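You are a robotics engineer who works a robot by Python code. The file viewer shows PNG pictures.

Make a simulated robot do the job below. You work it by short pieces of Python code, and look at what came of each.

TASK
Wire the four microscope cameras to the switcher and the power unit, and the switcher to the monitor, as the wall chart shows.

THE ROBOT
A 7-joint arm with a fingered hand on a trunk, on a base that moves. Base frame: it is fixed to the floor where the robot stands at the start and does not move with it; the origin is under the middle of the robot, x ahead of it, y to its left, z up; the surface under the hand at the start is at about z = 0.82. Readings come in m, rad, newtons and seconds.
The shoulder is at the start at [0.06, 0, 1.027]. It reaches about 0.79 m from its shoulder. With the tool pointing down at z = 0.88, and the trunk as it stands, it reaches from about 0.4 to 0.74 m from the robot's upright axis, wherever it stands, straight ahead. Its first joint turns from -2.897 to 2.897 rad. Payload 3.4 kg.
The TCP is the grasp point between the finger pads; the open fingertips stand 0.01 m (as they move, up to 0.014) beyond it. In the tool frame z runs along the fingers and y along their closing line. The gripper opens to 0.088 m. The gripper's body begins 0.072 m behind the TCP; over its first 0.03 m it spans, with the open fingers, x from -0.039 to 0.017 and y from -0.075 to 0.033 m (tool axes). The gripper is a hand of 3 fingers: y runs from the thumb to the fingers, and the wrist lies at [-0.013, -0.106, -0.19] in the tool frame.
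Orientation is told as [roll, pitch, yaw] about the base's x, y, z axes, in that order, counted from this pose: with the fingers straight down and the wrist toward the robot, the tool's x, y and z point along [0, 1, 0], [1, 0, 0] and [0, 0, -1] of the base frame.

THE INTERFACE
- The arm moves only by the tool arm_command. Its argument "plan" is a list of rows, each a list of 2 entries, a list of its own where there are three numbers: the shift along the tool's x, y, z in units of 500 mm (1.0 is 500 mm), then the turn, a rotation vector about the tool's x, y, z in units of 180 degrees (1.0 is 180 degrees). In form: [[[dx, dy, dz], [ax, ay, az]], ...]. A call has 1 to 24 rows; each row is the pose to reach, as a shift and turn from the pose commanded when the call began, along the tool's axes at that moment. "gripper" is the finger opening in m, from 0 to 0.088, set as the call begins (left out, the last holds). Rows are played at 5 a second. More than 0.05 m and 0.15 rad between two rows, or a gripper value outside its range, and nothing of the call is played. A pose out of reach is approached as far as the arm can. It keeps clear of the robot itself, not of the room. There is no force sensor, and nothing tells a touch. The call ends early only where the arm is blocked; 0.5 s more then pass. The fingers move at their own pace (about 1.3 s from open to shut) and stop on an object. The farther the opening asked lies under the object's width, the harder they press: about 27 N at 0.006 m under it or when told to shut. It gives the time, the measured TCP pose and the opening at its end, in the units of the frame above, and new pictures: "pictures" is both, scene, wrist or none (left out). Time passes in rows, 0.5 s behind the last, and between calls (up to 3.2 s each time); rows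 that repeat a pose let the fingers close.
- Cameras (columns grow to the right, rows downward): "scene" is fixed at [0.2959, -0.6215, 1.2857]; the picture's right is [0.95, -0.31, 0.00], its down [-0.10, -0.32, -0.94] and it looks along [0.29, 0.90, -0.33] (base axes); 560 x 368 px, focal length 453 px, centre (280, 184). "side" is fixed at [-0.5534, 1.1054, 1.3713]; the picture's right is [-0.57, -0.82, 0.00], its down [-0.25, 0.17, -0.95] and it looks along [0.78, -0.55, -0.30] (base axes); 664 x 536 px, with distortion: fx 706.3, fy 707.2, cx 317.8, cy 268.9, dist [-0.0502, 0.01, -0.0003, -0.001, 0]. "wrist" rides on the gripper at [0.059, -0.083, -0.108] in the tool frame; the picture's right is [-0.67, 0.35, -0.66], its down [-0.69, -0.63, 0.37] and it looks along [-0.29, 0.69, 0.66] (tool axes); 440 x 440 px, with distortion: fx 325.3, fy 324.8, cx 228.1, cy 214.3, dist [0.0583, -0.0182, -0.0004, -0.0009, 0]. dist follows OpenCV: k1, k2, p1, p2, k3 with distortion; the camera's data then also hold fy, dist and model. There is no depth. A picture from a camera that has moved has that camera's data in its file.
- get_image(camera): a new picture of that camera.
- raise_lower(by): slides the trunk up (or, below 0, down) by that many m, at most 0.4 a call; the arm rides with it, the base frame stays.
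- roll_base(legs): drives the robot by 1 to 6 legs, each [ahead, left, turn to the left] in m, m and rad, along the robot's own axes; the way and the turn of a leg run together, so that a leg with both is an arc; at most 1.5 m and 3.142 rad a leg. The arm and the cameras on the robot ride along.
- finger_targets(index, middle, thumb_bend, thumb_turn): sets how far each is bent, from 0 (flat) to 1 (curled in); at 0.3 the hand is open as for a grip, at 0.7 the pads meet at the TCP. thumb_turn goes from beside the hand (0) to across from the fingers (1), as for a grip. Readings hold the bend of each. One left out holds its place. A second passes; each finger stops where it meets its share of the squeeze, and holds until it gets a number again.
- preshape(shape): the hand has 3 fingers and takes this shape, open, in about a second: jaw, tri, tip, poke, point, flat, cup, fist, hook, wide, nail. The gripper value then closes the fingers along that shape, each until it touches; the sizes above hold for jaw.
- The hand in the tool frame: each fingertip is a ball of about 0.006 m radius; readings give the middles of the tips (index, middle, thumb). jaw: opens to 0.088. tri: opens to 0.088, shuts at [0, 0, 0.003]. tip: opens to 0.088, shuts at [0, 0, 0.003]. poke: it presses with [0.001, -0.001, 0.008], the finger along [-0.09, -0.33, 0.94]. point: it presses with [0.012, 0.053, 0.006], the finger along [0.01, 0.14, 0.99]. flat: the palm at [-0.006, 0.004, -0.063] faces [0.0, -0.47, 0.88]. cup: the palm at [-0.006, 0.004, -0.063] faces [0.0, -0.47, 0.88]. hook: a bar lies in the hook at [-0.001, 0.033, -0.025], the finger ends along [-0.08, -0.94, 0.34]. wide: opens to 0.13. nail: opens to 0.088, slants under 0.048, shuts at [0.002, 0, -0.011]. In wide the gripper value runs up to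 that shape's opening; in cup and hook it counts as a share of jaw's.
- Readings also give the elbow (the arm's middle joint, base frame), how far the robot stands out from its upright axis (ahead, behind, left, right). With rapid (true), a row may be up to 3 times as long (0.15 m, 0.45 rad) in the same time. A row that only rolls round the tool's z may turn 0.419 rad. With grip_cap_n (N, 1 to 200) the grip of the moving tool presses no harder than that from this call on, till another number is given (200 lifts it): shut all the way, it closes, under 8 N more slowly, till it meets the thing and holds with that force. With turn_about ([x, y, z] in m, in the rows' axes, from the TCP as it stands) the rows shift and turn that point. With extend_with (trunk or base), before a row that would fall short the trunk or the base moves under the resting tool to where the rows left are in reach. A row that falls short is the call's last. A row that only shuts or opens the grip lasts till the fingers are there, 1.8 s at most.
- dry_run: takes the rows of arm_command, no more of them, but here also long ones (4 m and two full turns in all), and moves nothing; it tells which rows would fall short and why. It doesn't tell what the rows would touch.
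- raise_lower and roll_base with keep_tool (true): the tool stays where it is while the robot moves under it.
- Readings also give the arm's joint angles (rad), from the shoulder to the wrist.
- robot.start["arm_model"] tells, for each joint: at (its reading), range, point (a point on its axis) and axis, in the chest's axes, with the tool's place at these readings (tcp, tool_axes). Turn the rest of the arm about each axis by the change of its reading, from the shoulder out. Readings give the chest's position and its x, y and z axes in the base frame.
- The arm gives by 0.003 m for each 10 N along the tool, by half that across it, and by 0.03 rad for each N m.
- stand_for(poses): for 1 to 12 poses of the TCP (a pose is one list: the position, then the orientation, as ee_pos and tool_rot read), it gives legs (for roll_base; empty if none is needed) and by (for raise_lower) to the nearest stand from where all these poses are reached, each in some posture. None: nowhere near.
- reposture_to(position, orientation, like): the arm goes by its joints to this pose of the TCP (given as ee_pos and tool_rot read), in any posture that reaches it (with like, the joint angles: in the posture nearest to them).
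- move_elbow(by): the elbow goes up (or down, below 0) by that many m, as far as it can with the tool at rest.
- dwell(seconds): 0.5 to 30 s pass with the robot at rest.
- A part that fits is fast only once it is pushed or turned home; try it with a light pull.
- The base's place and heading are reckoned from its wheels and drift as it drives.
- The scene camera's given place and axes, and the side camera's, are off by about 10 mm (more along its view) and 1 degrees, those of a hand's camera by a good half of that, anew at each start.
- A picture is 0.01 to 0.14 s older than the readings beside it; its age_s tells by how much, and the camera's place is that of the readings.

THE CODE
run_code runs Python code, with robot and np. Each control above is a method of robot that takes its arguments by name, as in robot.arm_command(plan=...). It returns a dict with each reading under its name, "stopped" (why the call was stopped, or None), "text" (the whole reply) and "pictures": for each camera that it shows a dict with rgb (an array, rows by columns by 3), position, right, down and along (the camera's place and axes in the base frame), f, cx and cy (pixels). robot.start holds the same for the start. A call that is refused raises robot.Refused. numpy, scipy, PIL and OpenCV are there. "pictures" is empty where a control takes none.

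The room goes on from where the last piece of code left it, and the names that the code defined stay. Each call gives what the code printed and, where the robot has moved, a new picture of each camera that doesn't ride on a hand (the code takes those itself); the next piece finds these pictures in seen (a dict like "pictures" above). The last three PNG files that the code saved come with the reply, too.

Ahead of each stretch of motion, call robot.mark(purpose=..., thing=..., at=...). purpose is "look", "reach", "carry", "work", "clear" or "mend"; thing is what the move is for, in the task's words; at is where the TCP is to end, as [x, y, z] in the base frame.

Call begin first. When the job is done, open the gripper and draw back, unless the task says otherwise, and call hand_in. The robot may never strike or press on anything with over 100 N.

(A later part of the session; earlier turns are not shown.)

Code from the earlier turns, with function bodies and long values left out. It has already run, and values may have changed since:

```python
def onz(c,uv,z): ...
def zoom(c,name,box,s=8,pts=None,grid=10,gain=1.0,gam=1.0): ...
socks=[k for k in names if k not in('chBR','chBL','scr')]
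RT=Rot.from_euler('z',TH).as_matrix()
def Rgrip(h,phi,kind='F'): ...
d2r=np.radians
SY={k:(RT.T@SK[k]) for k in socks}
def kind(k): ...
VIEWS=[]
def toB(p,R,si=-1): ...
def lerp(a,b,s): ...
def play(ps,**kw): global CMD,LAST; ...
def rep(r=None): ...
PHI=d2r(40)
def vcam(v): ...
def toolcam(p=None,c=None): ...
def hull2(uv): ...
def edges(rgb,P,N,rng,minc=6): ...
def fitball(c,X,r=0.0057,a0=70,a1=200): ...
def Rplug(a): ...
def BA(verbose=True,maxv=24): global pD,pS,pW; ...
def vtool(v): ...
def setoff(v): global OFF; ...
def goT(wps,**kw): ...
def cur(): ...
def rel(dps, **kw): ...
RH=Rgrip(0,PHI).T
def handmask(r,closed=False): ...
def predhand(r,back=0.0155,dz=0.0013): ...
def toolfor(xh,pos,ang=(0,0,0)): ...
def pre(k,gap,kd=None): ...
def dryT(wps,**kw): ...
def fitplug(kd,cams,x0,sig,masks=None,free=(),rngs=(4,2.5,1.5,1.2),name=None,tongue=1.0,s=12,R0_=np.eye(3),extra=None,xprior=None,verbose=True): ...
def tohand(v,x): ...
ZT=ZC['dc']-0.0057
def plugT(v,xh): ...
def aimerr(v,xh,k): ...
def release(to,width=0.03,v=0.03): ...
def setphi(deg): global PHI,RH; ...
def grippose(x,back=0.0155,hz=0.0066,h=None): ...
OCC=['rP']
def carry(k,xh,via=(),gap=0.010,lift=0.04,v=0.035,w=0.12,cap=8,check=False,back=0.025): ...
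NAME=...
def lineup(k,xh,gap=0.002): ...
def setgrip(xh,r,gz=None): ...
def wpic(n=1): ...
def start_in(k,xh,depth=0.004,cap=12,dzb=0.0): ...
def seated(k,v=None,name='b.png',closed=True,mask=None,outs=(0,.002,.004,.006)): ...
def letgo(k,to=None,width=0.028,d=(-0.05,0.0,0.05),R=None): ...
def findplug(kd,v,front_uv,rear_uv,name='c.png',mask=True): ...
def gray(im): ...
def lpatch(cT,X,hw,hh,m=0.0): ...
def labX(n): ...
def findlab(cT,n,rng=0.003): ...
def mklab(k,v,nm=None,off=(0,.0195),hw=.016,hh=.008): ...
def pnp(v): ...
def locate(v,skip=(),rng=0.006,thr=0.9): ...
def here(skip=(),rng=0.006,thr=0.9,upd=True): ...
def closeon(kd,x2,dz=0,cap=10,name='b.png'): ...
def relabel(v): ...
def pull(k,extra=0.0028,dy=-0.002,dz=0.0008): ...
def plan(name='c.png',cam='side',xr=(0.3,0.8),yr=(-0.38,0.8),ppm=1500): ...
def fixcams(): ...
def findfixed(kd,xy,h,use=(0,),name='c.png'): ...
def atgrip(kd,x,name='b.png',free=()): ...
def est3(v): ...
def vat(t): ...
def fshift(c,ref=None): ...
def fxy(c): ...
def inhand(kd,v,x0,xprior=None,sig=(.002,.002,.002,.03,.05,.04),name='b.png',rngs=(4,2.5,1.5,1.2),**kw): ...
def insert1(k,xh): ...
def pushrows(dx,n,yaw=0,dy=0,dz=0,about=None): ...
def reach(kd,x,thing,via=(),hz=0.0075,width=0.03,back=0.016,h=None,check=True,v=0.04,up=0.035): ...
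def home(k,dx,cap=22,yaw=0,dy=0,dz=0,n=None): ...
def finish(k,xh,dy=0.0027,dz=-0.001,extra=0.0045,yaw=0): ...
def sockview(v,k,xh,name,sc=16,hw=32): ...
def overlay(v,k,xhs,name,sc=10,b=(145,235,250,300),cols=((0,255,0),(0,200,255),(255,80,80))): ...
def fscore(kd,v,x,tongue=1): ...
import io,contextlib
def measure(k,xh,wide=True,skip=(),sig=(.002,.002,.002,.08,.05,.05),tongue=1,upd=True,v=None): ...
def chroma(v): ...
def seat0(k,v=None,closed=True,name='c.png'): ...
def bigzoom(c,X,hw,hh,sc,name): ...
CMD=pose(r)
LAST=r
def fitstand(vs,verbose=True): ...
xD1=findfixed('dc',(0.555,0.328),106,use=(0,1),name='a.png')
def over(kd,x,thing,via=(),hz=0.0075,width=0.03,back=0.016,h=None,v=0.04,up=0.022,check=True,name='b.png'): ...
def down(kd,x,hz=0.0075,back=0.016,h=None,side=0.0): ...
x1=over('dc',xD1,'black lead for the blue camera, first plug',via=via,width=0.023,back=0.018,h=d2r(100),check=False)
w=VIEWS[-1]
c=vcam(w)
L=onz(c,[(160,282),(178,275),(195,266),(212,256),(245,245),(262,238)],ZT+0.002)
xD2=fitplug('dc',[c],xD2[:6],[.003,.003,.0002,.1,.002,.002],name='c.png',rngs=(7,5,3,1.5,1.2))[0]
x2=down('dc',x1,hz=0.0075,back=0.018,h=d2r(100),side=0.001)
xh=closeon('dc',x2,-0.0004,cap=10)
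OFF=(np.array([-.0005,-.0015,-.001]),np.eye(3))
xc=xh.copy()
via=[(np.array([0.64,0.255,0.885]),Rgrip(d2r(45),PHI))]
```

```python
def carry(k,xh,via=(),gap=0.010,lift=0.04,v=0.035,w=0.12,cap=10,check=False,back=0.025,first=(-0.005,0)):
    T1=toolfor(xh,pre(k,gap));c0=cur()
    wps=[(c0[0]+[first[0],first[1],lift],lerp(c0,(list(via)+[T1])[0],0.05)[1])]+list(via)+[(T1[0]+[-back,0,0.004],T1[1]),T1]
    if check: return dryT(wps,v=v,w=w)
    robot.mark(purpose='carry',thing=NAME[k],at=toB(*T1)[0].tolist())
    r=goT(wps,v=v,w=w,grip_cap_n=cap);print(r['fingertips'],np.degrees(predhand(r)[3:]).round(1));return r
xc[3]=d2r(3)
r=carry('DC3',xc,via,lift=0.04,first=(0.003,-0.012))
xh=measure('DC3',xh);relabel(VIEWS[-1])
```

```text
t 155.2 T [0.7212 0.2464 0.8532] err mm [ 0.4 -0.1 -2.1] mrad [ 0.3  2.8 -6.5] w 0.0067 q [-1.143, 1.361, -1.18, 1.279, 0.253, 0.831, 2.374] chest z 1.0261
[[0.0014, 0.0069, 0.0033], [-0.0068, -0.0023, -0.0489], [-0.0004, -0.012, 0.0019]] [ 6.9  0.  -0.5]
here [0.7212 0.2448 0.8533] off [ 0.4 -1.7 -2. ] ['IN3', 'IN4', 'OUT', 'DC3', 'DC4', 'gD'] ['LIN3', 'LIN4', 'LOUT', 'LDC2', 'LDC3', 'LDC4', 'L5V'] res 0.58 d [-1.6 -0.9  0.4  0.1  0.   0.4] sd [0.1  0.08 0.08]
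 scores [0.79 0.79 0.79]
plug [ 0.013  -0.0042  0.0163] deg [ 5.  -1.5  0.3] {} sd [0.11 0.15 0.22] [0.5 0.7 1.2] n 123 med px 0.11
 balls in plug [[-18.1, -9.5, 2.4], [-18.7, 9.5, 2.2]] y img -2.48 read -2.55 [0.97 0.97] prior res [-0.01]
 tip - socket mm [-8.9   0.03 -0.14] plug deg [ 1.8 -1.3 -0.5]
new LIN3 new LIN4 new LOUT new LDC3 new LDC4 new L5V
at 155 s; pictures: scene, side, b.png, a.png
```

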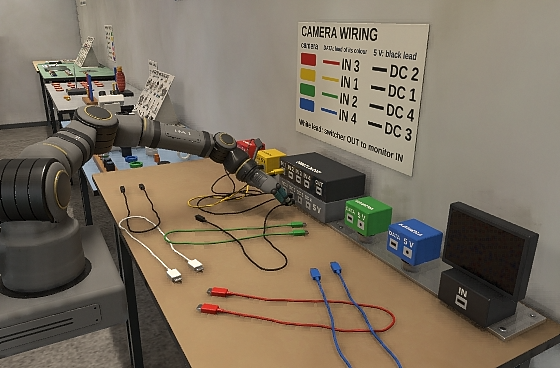

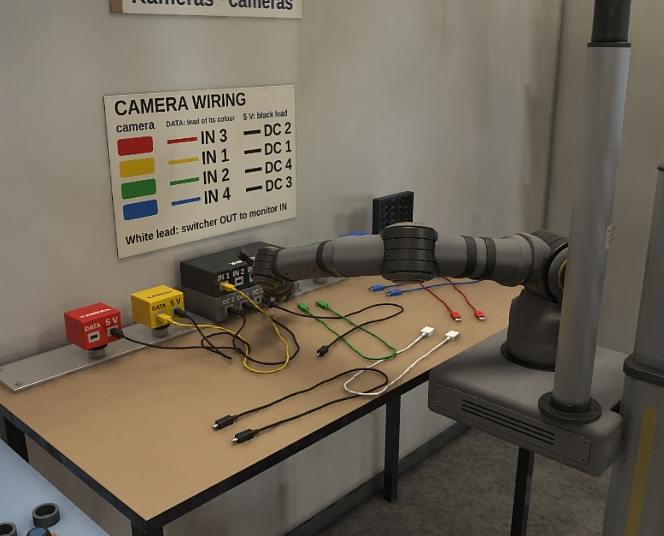

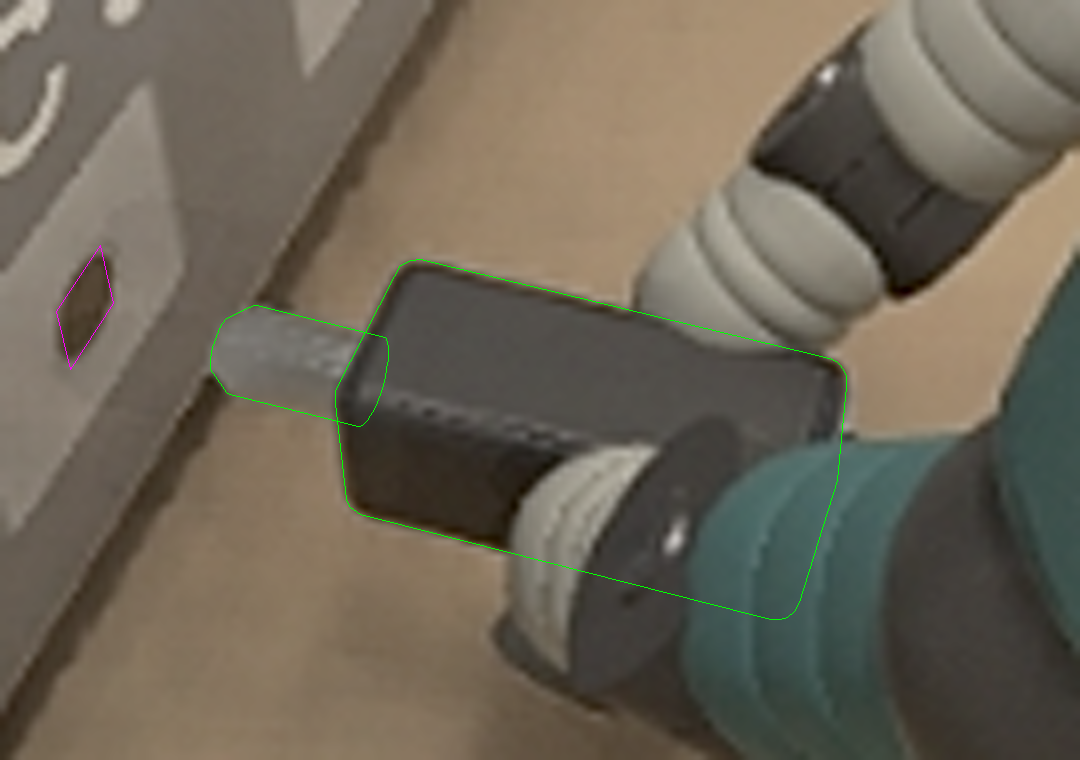

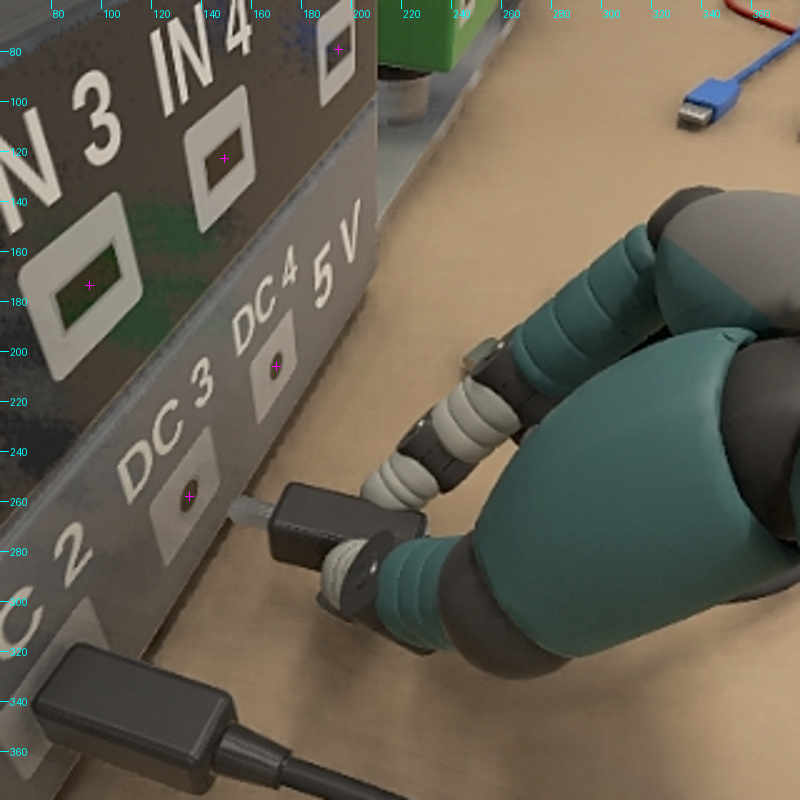

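```python
BIAS={'dc':np.array([0,.0004,.0005]),'usb':np.array([0,.0009,.0012]),'hd':np.array([0,.0006,.0008])}
def lineup(k,xh,gap=0.002):
    robot.mark(purpose='work',thing='plug in: '+NAME[k],at=toB(*toolfor(xh,SY[k]))[0].tolist())
    r=goT([toolfor(xh,pre(k,gap)+BIAS[kind(k)])],v=0.005,w=0.05);print(r['fingertips'])
    return measure(k,xh,sig=(.001,.001,.001,.02,.02,.02))
def start_in(k,xh,depth=0.004,cap=12,e=None):
    e=aimerr(VIEWS[-1],xh,k)-BIAS[kind(k)] if e is None else e;dy,dz=-e[1],-e[2];dx=depth-e[0]
    r=rel([(0.0003,dy,dz),(0.3*dx,dy+.0001,dz),(0.65*dx,dy+.0003,dz),(dx,dy+.0007,dz-.0003)],grip_cap_n=cap);print(r['fingertips'])
    x=measure(k,xh,skip=(k,),tongue=0,upd=False,sig=(.002,.002,.002,.04,.04,.04));print(' give',((vtool(VIEWS[-1])[0]-cur()[0])*1e3).round(1));return x
def insert1(k,xh):
    x2=lineup(k,xh);e=aimerr(VIEWS[-1],x2,k)-BIAS[kind(k)];e0=aimerr(VIEWS[-1],xh,k)-BIAS[kind(k)]
    if np.hypot(e[1],e[2])<0.003 and np.linalg.norm(e-e0)<0.0009: return start_in(k,x2,e=(e+e0)/2)
    print('NOT STARTED');return x2
xh=insert1('DC3',xh)
```

```text
t 156.3 T [0.7281 0.2478 0.8545] err mm [ 0.4  0.  -2.1] mrad [0.4 1.2 2.4] w 0.0067 q [-1.093, 1.365, -1.171, 1.197, 0.258, 0.894, 2.37] chest z 1.0261
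[[0.0014, 0.0069, 0.0033], [-0.0068, -0.0023, -0.0489], [-0.0004, -0.012, 0.0019]]
here [0.7275 0.2463 0.8545] off [-0.2 -1.4 -2. ] ['IN3', 'IN4', 'OUT', 'DC4', 'gD', 'gP'] ['LIN3', 'LIN4', 'LOUT', 'LDC2', 'LDC3', 'LDC4', 'L5V'] res 0.2 d [-1.2 -0.1  0.2 -0.3 -0.7 -1.1] sd [0.09 0.07 0.09]
 scores [0.75 0.75 0.75]
plug [ 0.0131 -0.0041  0.0162] deg [ 4.9 -1.9  0.4] {} sd [0.1  0.16 0.22] [0.4 0.6 0.9] n 124 med px 0.13
 balls in plug [[-18.1, -9.5, 2.4], [-18.8, 9.5, 2.1]] y img -2.37 read -2.55 [0.97 0.96] prior res [-0.06]
 tip - socket mm [-2.58  0.84  0.77] plug deg [ 0.4 -0.5  0.3]
 tip - socket mm [-2.58  0.84  0.77] plug deg [ 0.4 -0.5  0.3]
 tip - socket mm [-2.62  0.93  0.52] plug deg [ 0.5 -0.1  0.1]
t 157.8 T [0.7313 0.2465 0.8553] err mm [-3.  -1.5 -0.8] mrad [1.4 1.1 2.4] w 0.0066 q [-1.068, 1.374, -1.169, 1.161, 0.257, 0.908, 2.368] chest z 1.0258
[[0.0027, 0.0081, 0.004], [-0.0066, -0.0022, -0.0491], [-0.0012, -0.0103, 0.0028]]
here [0.7317 0.2449 0.8549] off [-0.2 -1.4 -2. ] ['IN2', 'IN3', 'IN4', 'OUT', 'DC4', 'gD'] ['LIN3', 'LIN4', 'LOUT', 'LDC2', 'LDC3', 'LDC4', 'L5V'] res 0.22 d [-1.7 -1.7 -2.4  0.2  0.5  0.4] sd [0.09 0.07 0.07]
 scores [0.31 0.75 0.75]
plug [ 0.0117 -0.0055  0.0155] deg [14.  -0.2 -0.2] {} sd [0.18 0.25 0.3 ] [0.9 1.1 1.6] n 83 med px 0.18
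 balls in plug [[-17.2, -9.7, 2.5], [-16.4, 9.0, 0.9]] y img -1.62 read -1.10 [0.96 0.93] prior res [-0.08]
 tip - socket mm [0.13 2.31 0.45] plug deg [ 9.4  1.2 -0.2]
 give [-2.4 -1.6  0.8]
at 158 s; pictures: scene, side, b.png, a.png
```

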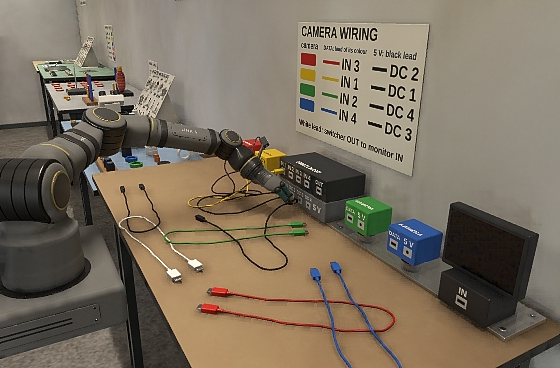

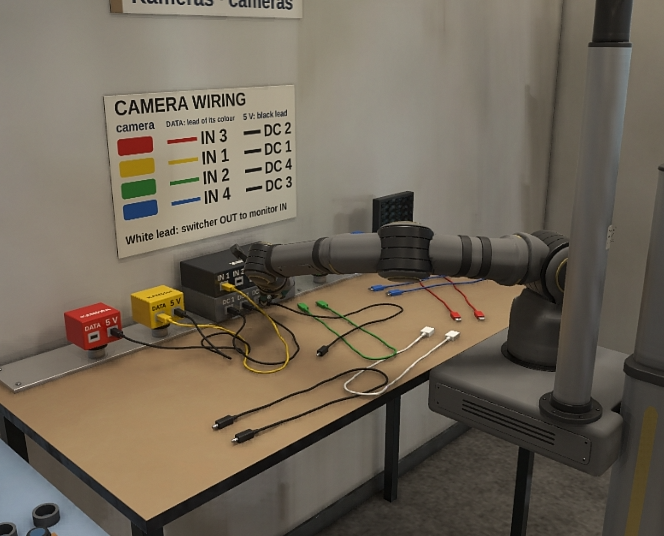

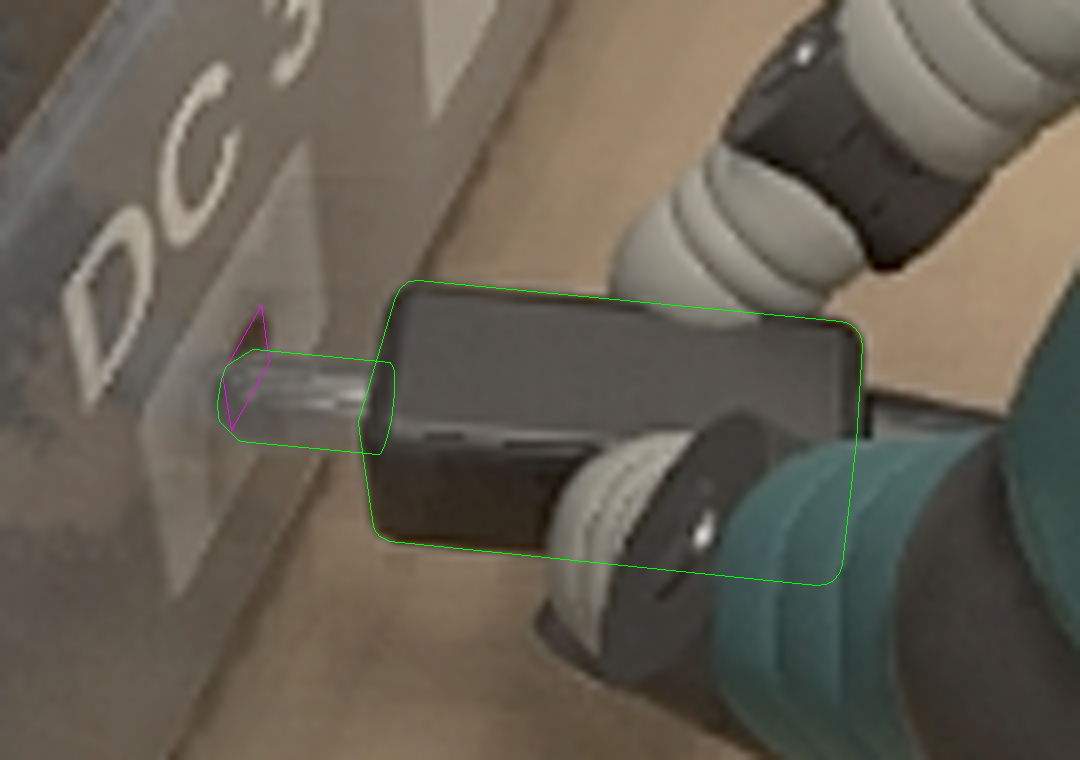

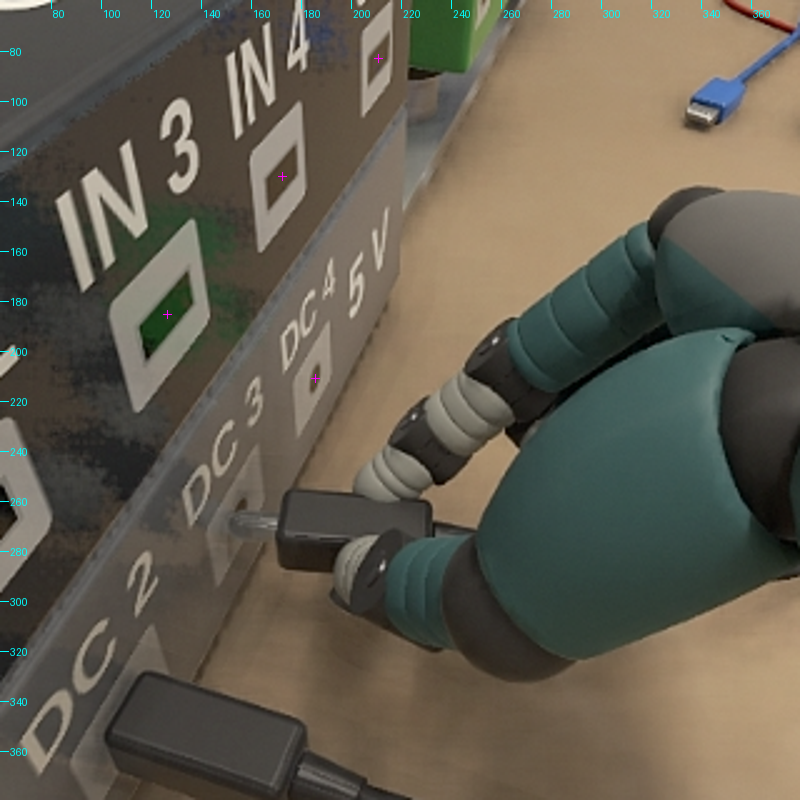

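```python
for i,w in enumerate(VIEWS):
    if w['r'] is None or w['r']['width']>0.016: continue
    p=vtool(w)[0];k=min(socks,key=lambda k:np.linalg.norm(SY[k]-p));d=(p-SY[k])*1e3
    if np.linalg.norm(d)<45: print(i,w['r']['time_s'],k,d.round(1),w['r']['width'],np.array(w['r']['fingertips'])[[0,2]].ravel()*1e3)
sockview(VIEWS[-1],'DC3',None,'a.png',sc=18);sockview(VIEWS[-2],'DC3',None,'b.png',sc=18)
```

```text
6 13.0 rP [-39.1  -3.1   2.3] 0.0048 [  0.6   6.4   2.6  -0.2 -11.    2.1]
7 14.7 rP [-28.8  -2.    3.7] 0.0042 [ 0.7  7.3  3.9  7.3 -8.9  0.2]
8 16.1 rP [-32.5  -2.    4.3] 0.0051 [  4.    7.8   4.6  -3.3 -11.5   1.3]
9 20.9 rP [-32.5  -2.1   4.2] 0.0057 [  0.8   7.    3.8  -0.4 -12.2   2.1]
10 21.5 rP [-29.3  -2.3   2.9] 0.0062 [  0.8   7.    3.8   0.5 -12.3   2.4]
11 23.1 rP [-23.   -0.7   3.6] 0.0061 [  0.8   7.    3.8   0.1 -11.    1.7]
12 24.5 rP [-16.3  -1.4   3.7] 0.0053 [  0.8   7.    3.8  -1.  -10.9   2.5]
13 25.5 rP [-19.1  -1.4   2.8] 0.0058 [  2.6   6.8   3.8   2.4 -10.8   1.4]
19 37.8 yD [-35.6   1.8   3.5] 0.0145 [ -0.1  11.8   3.3  -0.3 -10.4   2.3]
20 37.8 yD [-35.5   1.6   3.4] 0.0145 [ -0.1  11.8   3.3  -0.3 -10.4   2.3]
21 47.2 yD [-29.2   1.1   5.7] 0.0129 [  1.   12.1   3.    1.5 -12.4   3.1]
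22 47.2 yD [-29.2   1.1   5.7] 0.0129 [  1.   12.1   3.    1.5 -12.4   3.1]
23 48.4 yD [-24.1   1.8   4.8] 0.0111 [  0.1  13.7   2.7   1.4 -10.9   3.1]
24 49.6 yD [-19.    0.4   5.4] 0.0104 [ 0.  11.7  3.3 -1.6 -9.2  1.4]
25 50.7 yD [-16.9   2.8   4.6] 0.0105 [  0.4  13.3   3.    0.6 -10.    2. ]
26 51.7 yD [-19.4   3.2   3.3] 0.0113 [ 0.  12.   3.1  2.8 -9.7  1.8]
31 60.2 DC2 [-39.   -2.2   3.1] 0.007 [  0.7   8.4   4.    2.  -11.9   1.9]
32 60.2 DC2 [-39.   -2.1   3.1] 0.007 [  0.7   8.4   4.    2.  -11.9   1.9]
33 61.3 DC2 [-29.7  -1.7   3. ] 0.0076 [  0.7   9.1   3.8   2.  -11.9   1.9]
34 63.0 DC2 [-24.9  -0.3   2.3] 0.0069 [  1.5   8.6   3.4   1.  -10.4   1.6]
35 64.2 DC2 [-19.6  -1.7   3.4] 0.005 [  1.5   8.6   3.4  -1.1 -10.2   2.6]
36 65.2 DC2 [-17.1  -0.7   2.5] 0.0049 [  1.5   8.6   3.4  -0.5 -10.3   1.6]
37 66.2 DC2 [-19.4   1.    1.5] 0.0058 [ 1.2  8.9  3.8  2.3 -9.7  1.8]
38 67.6 DC2 [-16.4   0.4   2.2] 0.0047 [  0.9   8.    3.5   0.9 -10.2   1.8]
39 68.6 DC2 [-19.8  -0.5   1.3] 0.0061 [  3.3   7.9   4.6   3.  -11.1   1.8]
42 75.5 yD [-17.6   1.2   2.8] 0.0081 [  0.1  11.4   3.7  -0.9 -11.6   1.4]
43 76.5 yD [-20.3   0.1   1.6] 0.0093 [  2.2  10.5   3.9   2.6 -13.1   2.3]
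48 90.3 yP [-36.    0.1   5.3] 0.0102 [  1.3   8.7   3.1   1.3 -10.8   2.5]
49 90.3 yP [-36.    0.1   5.4] 0.0102 [  1.3   8.7   3.1   1.3 -10.8   2.5]
50 96.8 yP [-29.    0.6   3.2] 0.0102 [ 0.4  9.   3.2  1.1 -9.6  1.5]
51 100.9 yP [-24.2  -0.4   3.3] 0.0105 [ 0.4  9.   3.2 -0.1 -9.6  1.7]
52 102.2 yP [-16.6  -0.9   5.1] 0.0074 [ 0.4  9.   3.2 -4.7 -7.7  0.9]
53 103.1 yP [-14.5   1.4   3.8] 0.0074 [ 0.4  9.   3.2 -0.3 -8.7  0.3]
54 104.1 yP [-17.1   1.    2.9] 0.0084 [ 0.4  9.   3.2  1.5 -9.8  1.6]
58 117.1 DC1 [-34.6  -2.4   3.1] 0.0086 [  1.    7.8   3.3   1.2 -12.5   2.2]
59 117.1 DC1 [-34.6  -2.4   3.1] 0.0086 [  1.    7.8   3.3   1.2 -12.5   2.2]
60 118.8 DC1 [-27.4  -2.5   2.3] 0.0081 [  0.7   8.5   3.7   1.2 -12.5   2.2]
61 120.2 DC1 [-22.9  -1.5   3.5] 0.0071 [  0.7   8.5   3.7  -0.3 -11.6   2. ]
62 122.4 DC1 [-16.1  -1.9   4.4] 0.0066 [  0.8   8.2   2.8  -2.6 -10.2   1.4]
63 123.3 DC1 [-14.2  -0.2   2.6] 0.0065 [  0.8   8.2   2.8   1.1 -10.6   1.3]
64 124.2 DC1 [-16.4   0.3   2.5] 0.0067 [ -0.3   8.1   4.3   2.9 -11.4   2.4]
68 132.4 IN1 [-36.5   0.2   5.5] 0.0129 [  0.9  11.5   4.    0.6 -13.8   2.1]
69 132.4 IN1 [-36.5   0.2   5.5] 0.0129 [  0.9  11.5   4.    0.6 -13.8   2.1]
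70 133.6 IN1 [-28.6  -0.7   3.8] 0.0129 [  0.9  11.5   4.    0.6 -13.8   2.1]
71 134.9 IN1 [-24.8  -2.1   4.1] 0.0119 [  0.4   9.    3.5   1.1 -14.3   1.5]
72 135.9 IN1 [-26.3  -0.3   4.5] 0.0109 [ -0.3  10.3   3.1   1.1 -14.3   1.5]
73 137.3 IN1 [-24.3   1.    5.3] 0.0122 [ -0.9  10.3   2.9   1.3 -12.4   2.1]
74 139.4 IN1 [-18.2   0.5   5. ] 0.0099 [ -0.1  11.    2.5  -1.5 -11.    1.1]
75 140.3 IN1 [-15.9   1.7   3.6] 0.01 [ -0.1  11.    2.5   1.4 -10.    2.3]
76 141.3 IN1 [-18.4   1.4   3.7] 0.0108 [ -0.1  11.    2.5   2.9 -11.3   2. ]
83 155.2 DC3 [-38.8  -3.2   3.2] 0.0067 [  1.4   6.9   3.3  -0.4 -12.    1.9]
84 156.3 DC3 [-32.5  -1.7   4.4] 0.0067 [  1.4   6.9   3.3  -0.4 -12.    1.9]
85 157.8 DC3 [-28.3  -3.1   4.8] 0.0066 [  2.7   8.1   4.   -1.2 -10.3   2.8]
at 158 s; pictures: a.png, b.png
```

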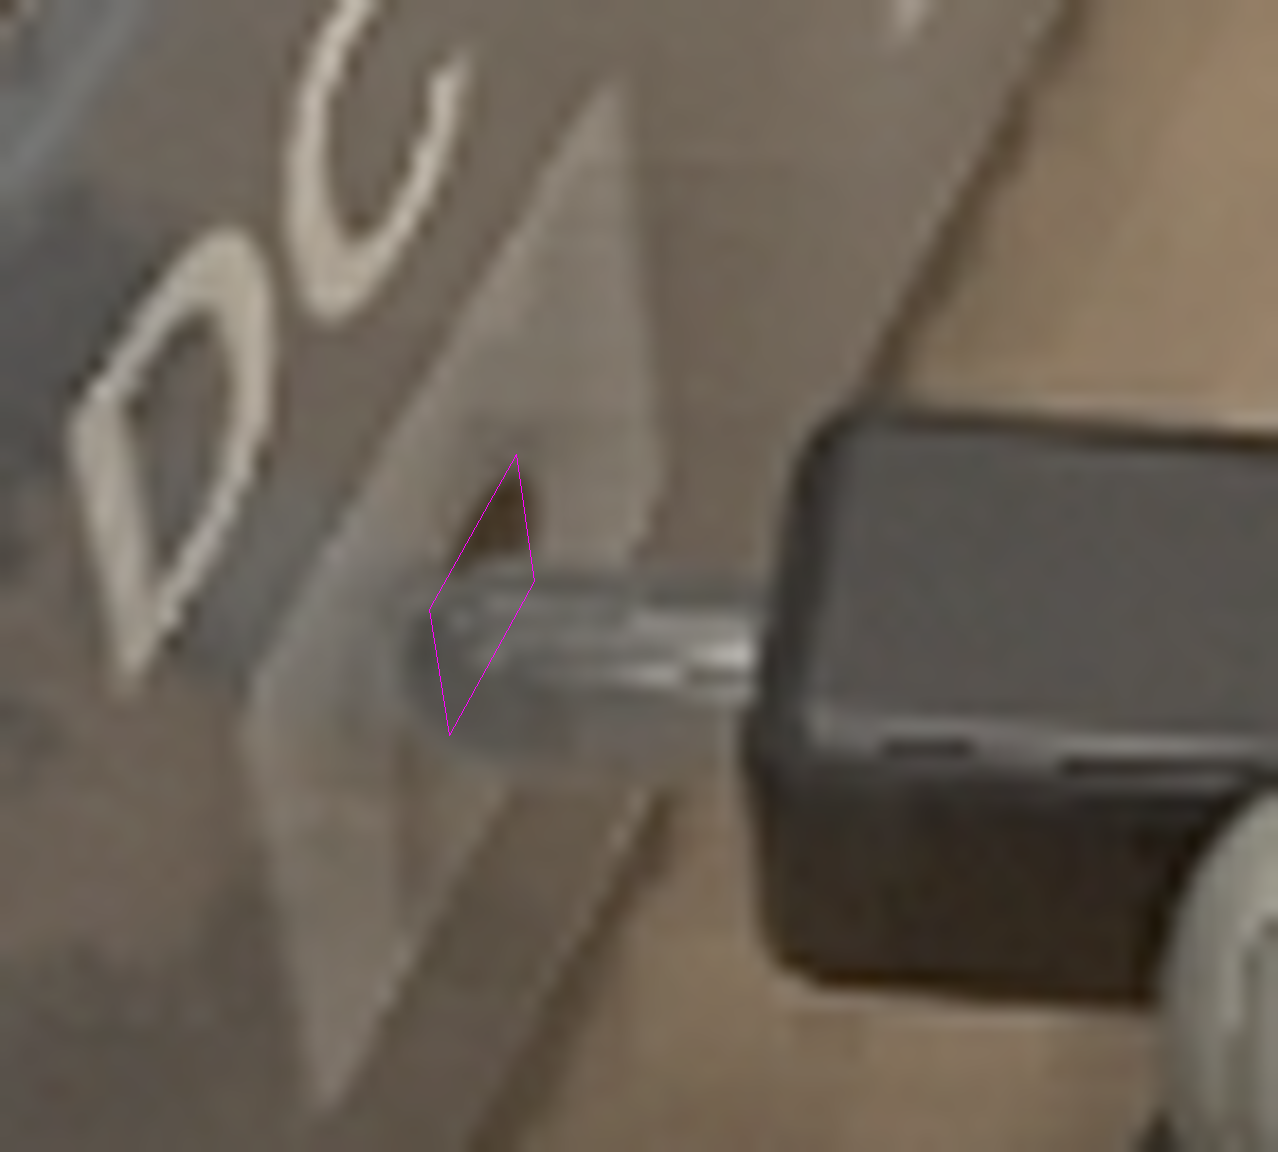

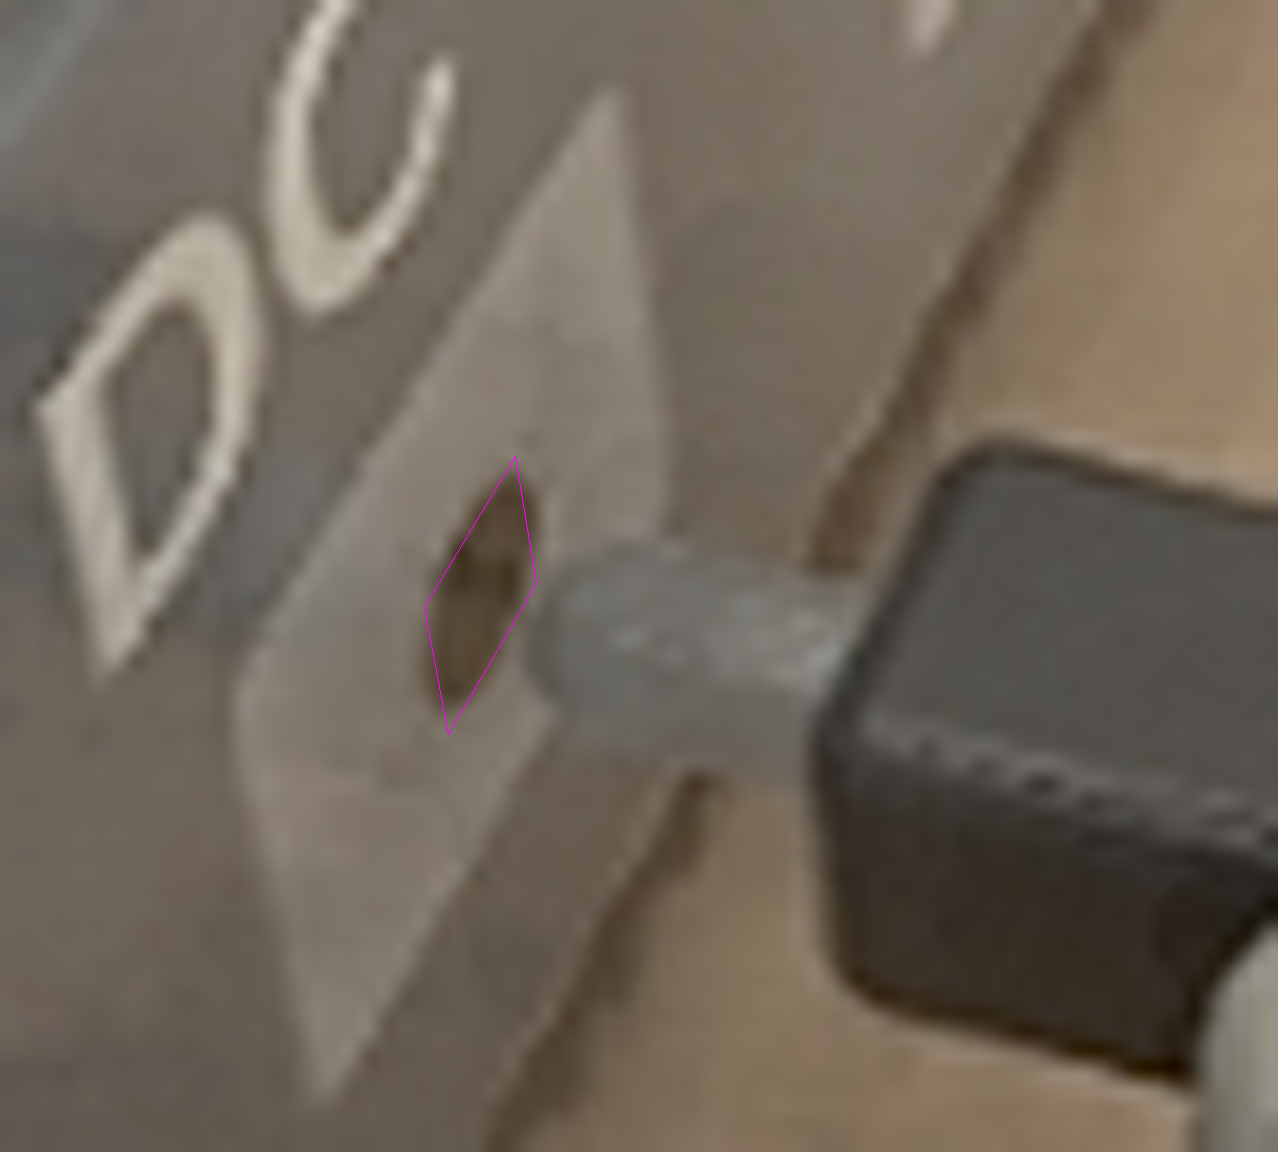

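```python
def quiet(f,*a,**k):
    with contextlib.redirect_stdout(io.StringIO()): return f(*a,**k)
CAL=[]
for i,k in[(11,'rP'),(23,'yD'),(34,'DC2'),(51,'yP'),(61,'DC1'),(73,'IN1')]:
    w=VIEWS[i];w.setdefault('l',{});pnp(w);pnp(VIEWS[i-1]);kd=kind(k)
    xs_=quiet(seated,k,w,name=None,outs=(.005,.006,.007,.008));xt=tohand(w,xs_)
    x=quiet(inhand,kd,w,xt,sig=(.002,.002,.002,.04,.04,.04),rngs=(2,1.5,1.2),tongue=0,name=None);e=quiet(aimerr,w,x,k)
    xf=fitplug(kd,[toolcam(c=w['c'])],x,(.004,.004,.004,.04,.04,.04),[handmask(w['r'],True)],R0_=RH,rngs=(1.5,1.2),tongue=0,verbose=False)[0];ef=quiet(aimerr,w,xf,k)
    w0=VIEWS[i-1];x0=quiet(inhand,kd,w0,x,sig=(.002,.002,.002,.06,.04,.04),rngs=(4,2,1.5,1.2),name=None);e0=quiet(aimerr,w0,x0,k)
    xf0=fitplug(kd,[toolcam(c=w0['c'])],x0,(.004,.004,.004,.04,.04,.04),[handmask(w0['r'],True)],R0_=RH,rngs=(1.5,1.2),verbose=False)[0];ef0=quiet(aimerr,w0,xf0,k)
    print(k,'entered: est',(e*1e3).round(2),'size only',(ef*1e3).round(2),'| before: est',(e0*1e3).round(2),'size only',(ef0*1e3).round(2),'dcmd',(RT.T@(w['cmd'][0]-w0['cmd'][0])*1e3).round(1) if 'cmd' in w and 'cmd' in w0 else '',len(w['o']),len(w['l']))
for i in(83,84,85):
    w=VIEWS[i];x0=quiet(inhand,'dc',w,xh if i==85 else np.r_[0.013,-0.0042,0.0163,.087,-.026,0],sig=(.002,.002,.002,.06,.04,.04),rngs=(2,1.5,1.2),name=None);e0=quiet(aimerr,w,x0,'DC3')
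    xf0=fitplug('dc',[toolcam(c=w['c'])],x0,(.004,.004,.004,.04,.04,.04),[handmask(w['r'],True)],R0_=RH,rngs=(1.5,1.2),verbose=False)[0];print(i,(e0*1e3).round(2),(quiet(aimerr,w,xf0,'DC3')*1e3).round(2))
```

```text
rP entered: est [3.26 0.31 0.28] size only [3.16 0.51 0.55] | before: est [-1.71 -0.74 -0.12] size only [-1.83 -0.53  0.18] dcmd [7.5 0.8 0.3] 3 0
yD entered: est [ 1.81 -0.31  0.71] size only [ 2.34 -1.65 -0.97] | before: est [-2.49  0.23  1.93] size only [-2.23 -0.19  1.39] dcmd [ 6.4 -0.  -1.9] 3 0
DC2 entered: est [ 2.09 -0.19 -0.45] size only [1.74 0.3  0.27] | before: est [-1.87 -0.41  0.85] size only [-2.07 -0.16  1.2 ] dcmd [ 5.7  0.5 -0.7] 8 8
yP entered: est [ 1.87 -0.18 -0.11] size only [1.42 0.73 1.13] | before: est [-2.26  0.6   0.17] size only [-2.71  1.36  1.2 ] dcmd [ 6.1 -0.4  0.1] 1 3
DC1 entered: est [ 1.53 -0.07 -0.05] size only [1.46 0.08 0.16] | before: est [-2.17 -0.45 -0.7 ] size only [-2.3  -0.2  -0.37] dcmd [6.  0.6 1. ] 7 10
IN1 entered: est [1.18 1.65 1.98] size only [1.36 1.24 1.52] | before: est [0.07 0.68 1.56] size only [0.16 0.48 1.34] dcmd [ 4.   1.6 -0. ] 5 6
83 [-8.9   0.07 -0.06] [-8.95  0.14  0.03]
84 [-2.59  0.9   0.88] [-2.72  1.06  1.14]
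85 [0.05 3.   1.12] [-0.17  3.49  1.78]
at 158 s; pictures: none, as the robot has not moved
```

```python
BIAS['dc']=np.zeros(3);BIAS['usb']=np.array([0,.0004,.0008])
robot.mark(purpose='mend',thing='line up again: '+NAME['DC3'],at=(CMD[0]+RT@np.array([-0.0065,-0.002,0])).tolist())
ps=pushrows(-0.0065,3,d2r(-3),-0.0025,0.0)
r=play(ps,grip_cap_n=12);rep();print(r['fingertips'])
x_=xh.copy();x_[3]=d2r(9);xh=measure('DC3',x_,sig=(.002,.002,.002,.1,.06,.04))
```

```text
t 158.8 T [0.7274 0.2456 0.8551] err mm [-0.3 -0.9 -1. ] mrad [-2.1  4.6  2.7] w 0.0066 q [-1.061, 1.389, -1.176, 1.124, 0.258, 0.974, 2.41] chest z 1.0254
[[0.0018, 0.007, 0.0039], [-0.0066, -0.0022, -0.0491], [0.0024, -0.0106, 0.0021]]
here [0.7278 0.245  0.854 ] off [ 0.2 -1.5 -2.1] ['IN2', 'IN3', 'IN4', 'OUT', 'DC4'] ['LIN3', 'LIN4', 'LOUT', 'LDC2', 'LDC3', 'LDC4', 'L5V'] res 0.4 d [ 1.7 -0.4  0.4  1.1 -0.5  0.6] sd [0.1  0.08 0.09]
 scores [0.27 0.57 0.57]
plug [ 0.0152 -0.0064  0.0167] deg [13.2 -4.  -0.4] {} sd [0.13 0.22 0.31] [0.7 0.9 1.5] n 114 med px 0.2
 balls in plug [[-21.0, -8.9, 2.0], [-17.6, 8.4, 3.6]] y img -2.17 read -1.80 [0.94 0.95] prior res [-0.03]
 tip - socket mm [0.02 1.21 1.41] plug deg [ 5.5 -2.5 -0.8]
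at 159 s; pictures: scene, side, b.png, a.png
```

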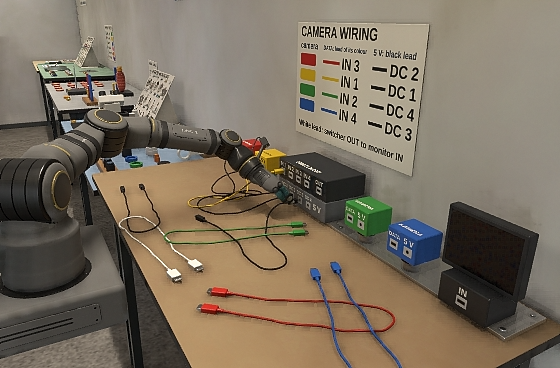

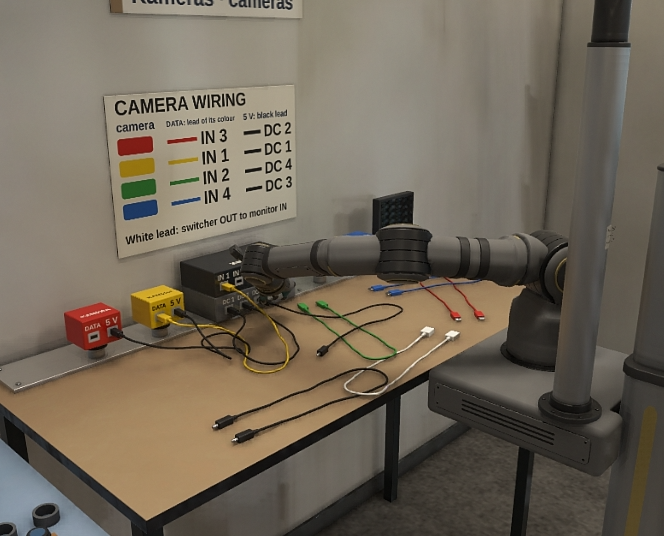

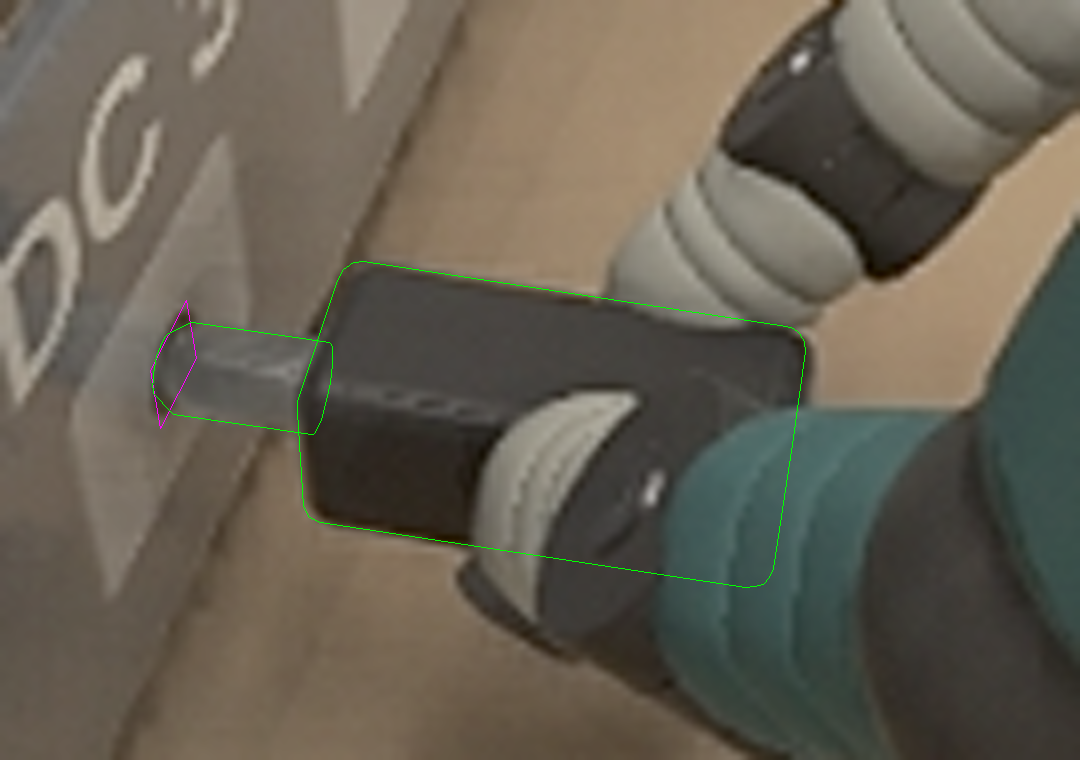

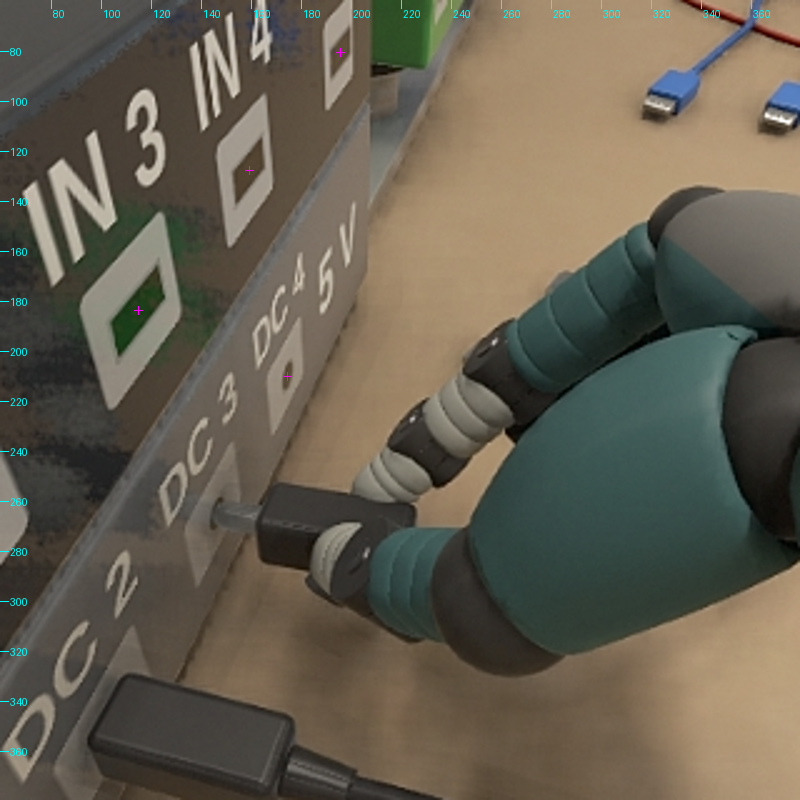

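```python
w=VIEWS[-1]
for dx_ in(0,-0.001,-0.002):
    x_=xh.copy();x_[:3]+=RH@np.array([dx_,0,0]);x=quiet(inhand,'dc',w,x_,sig=(.003,.003,.003,.1,.08,.06),rngs=(2,1.5,1.2),name=None);print(round(fscore('dc',w,x),2),x[:3],np.degrees(x[3:]).round(1),end='');aimerr(w,x,'DC3')
overlay(w,'DC3',[x],'b.png',sc=11,b=(135,240,240,300));sockview(w,'DC3',None,'a.png',sc=18)
```

```text
0.58 [ 0.0152 -0.0065  0.0166] [13.4 -4.4 -0.7] tip - socket mm [0.   1.29 1.55] plug deg [ 5.7 -2.8 -1. ]
0.56 [ 0.0151 -0.0063  0.0168] [12.8 -3.8  0. ] tip - socket mm [0.02 1.03 1.27] plug deg [ 5.1 -2.3 -0.3]
0.52 [ 0.0148 -0.0064  0.016 ] [13.6 -6.   1.1] tip - socket mm [-0.81  1.39  2.01] plug deg [ 6.  -4.5  0.8]
at 159 s; pictures: b.png, a.png
```

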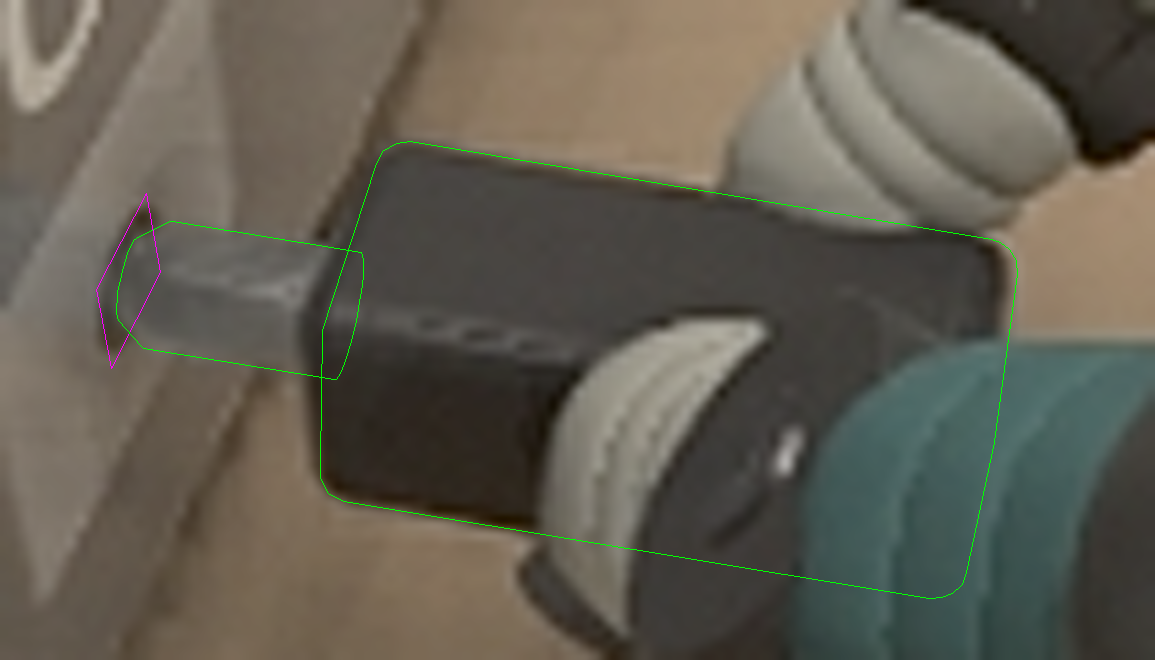

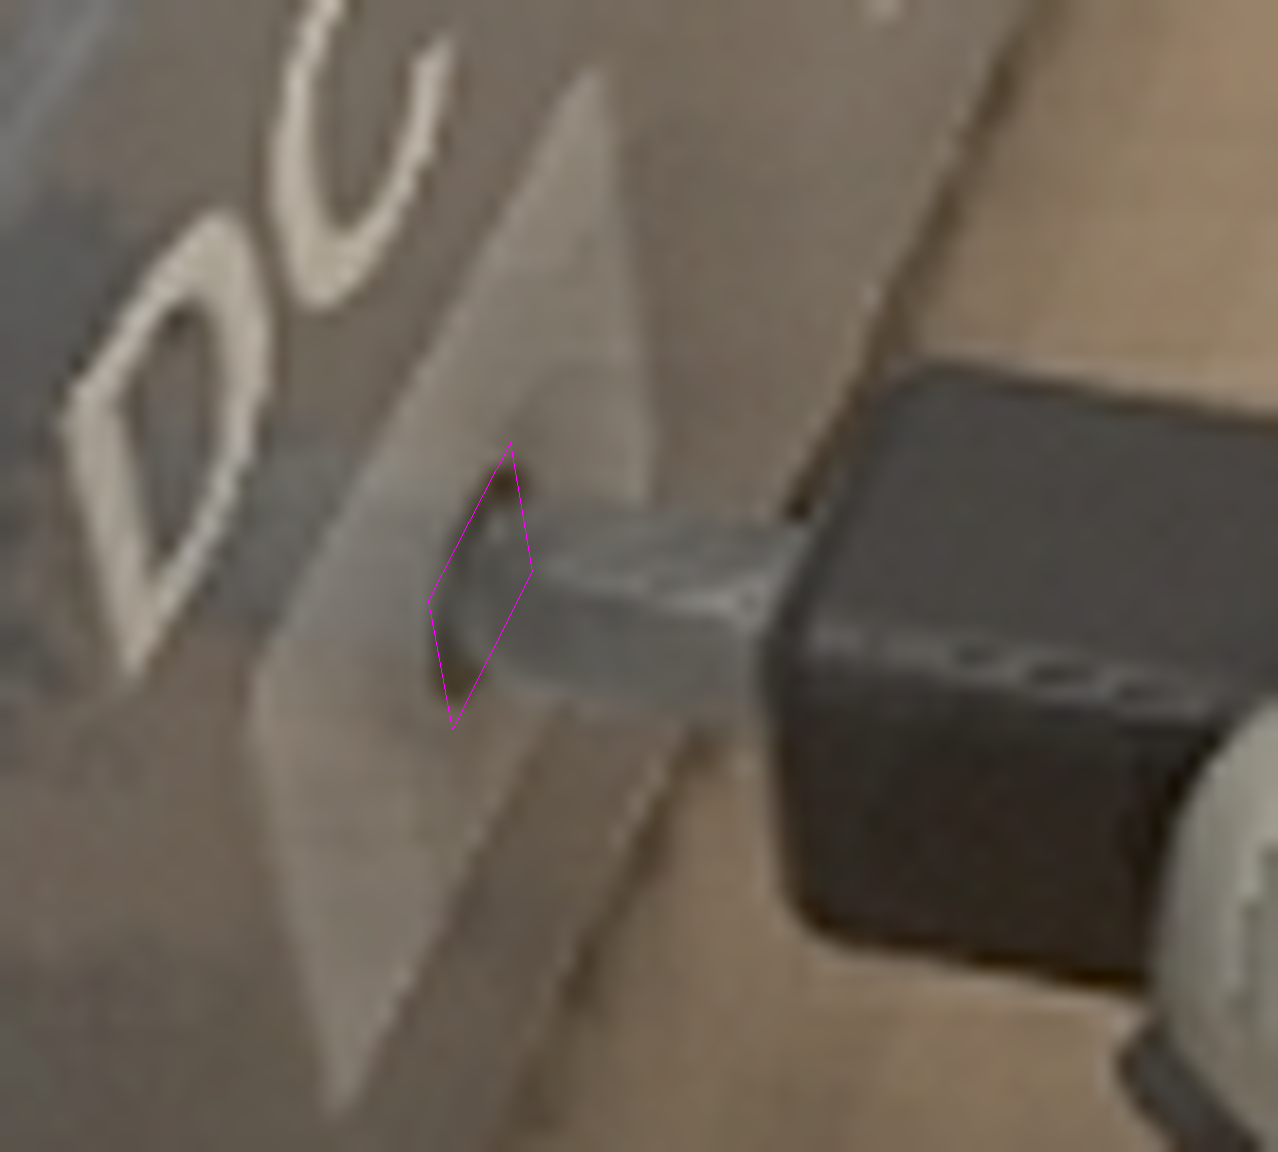

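```python
w=here(skip=OCC+['DC3'],thr=0.92);print(np.abs(w['c']['rgb'].astype(float)-VIEWS[-2]['c']['rgb']).mean())
for tg in(0,1):
    xf=fitplug('dc',[toolcam(c=w['c'])],xh,(.004,.004,.004,.1,.1,.1),[handmask(w['r'],True)],R0_=RH,rngs=(2.5,2,1.5,1.2),tongue=tg,name='ab'[tg]+'.png')[0];aimerr(w,xf,'DC3');print(fscore('dc',w,xf,tg))
print(fxy(w['c']))
```

```text
here [0.7278 0.245  0.854 ] off [ 0.2 -1.5 -2.1] ['IN2', 'IN3', 'IN4', 'OUT', 'DC4'] ['LIN3', 'LIN4', 'LOUT', 'LDC2', 'LDC3', 'LDC4', 'L5V'] res 0.39 d [ 1.7 -0.4  0.4  1.1 -0.5  0.6] sd [0.1  0.08 0.09]
6.088154269972452
plug [ 0.0149 -0.0062  0.0168] deg [10.9 -1.6  0.9] {} sd [0.41 0.77 1.21] [1.4 1.4 3.1] n 76 med px 0.14
 tip - socket mm [-0.14  0.6   0.74] plug deg [ 3.2 -0.   0.5]
0.7513480676061756
plug [ 0.0157 -0.0075  0.0149] deg [12.6 -3.6 -3.7] {} sd [0.36 0.81 1.34] [0.9 1.  2.6] n 108 med px 0.15
 tip - socket mm [-0.63  2.3   2.98] plug deg [ 5.  -2.1 -4. ]
0.580860780428036
(array([[ 0.0021,  0.0066],
       [ 0.0022, -0.0106]]), array([0.9435, 0.9511]))
at 159 s; pictures: a.png, b.png
```

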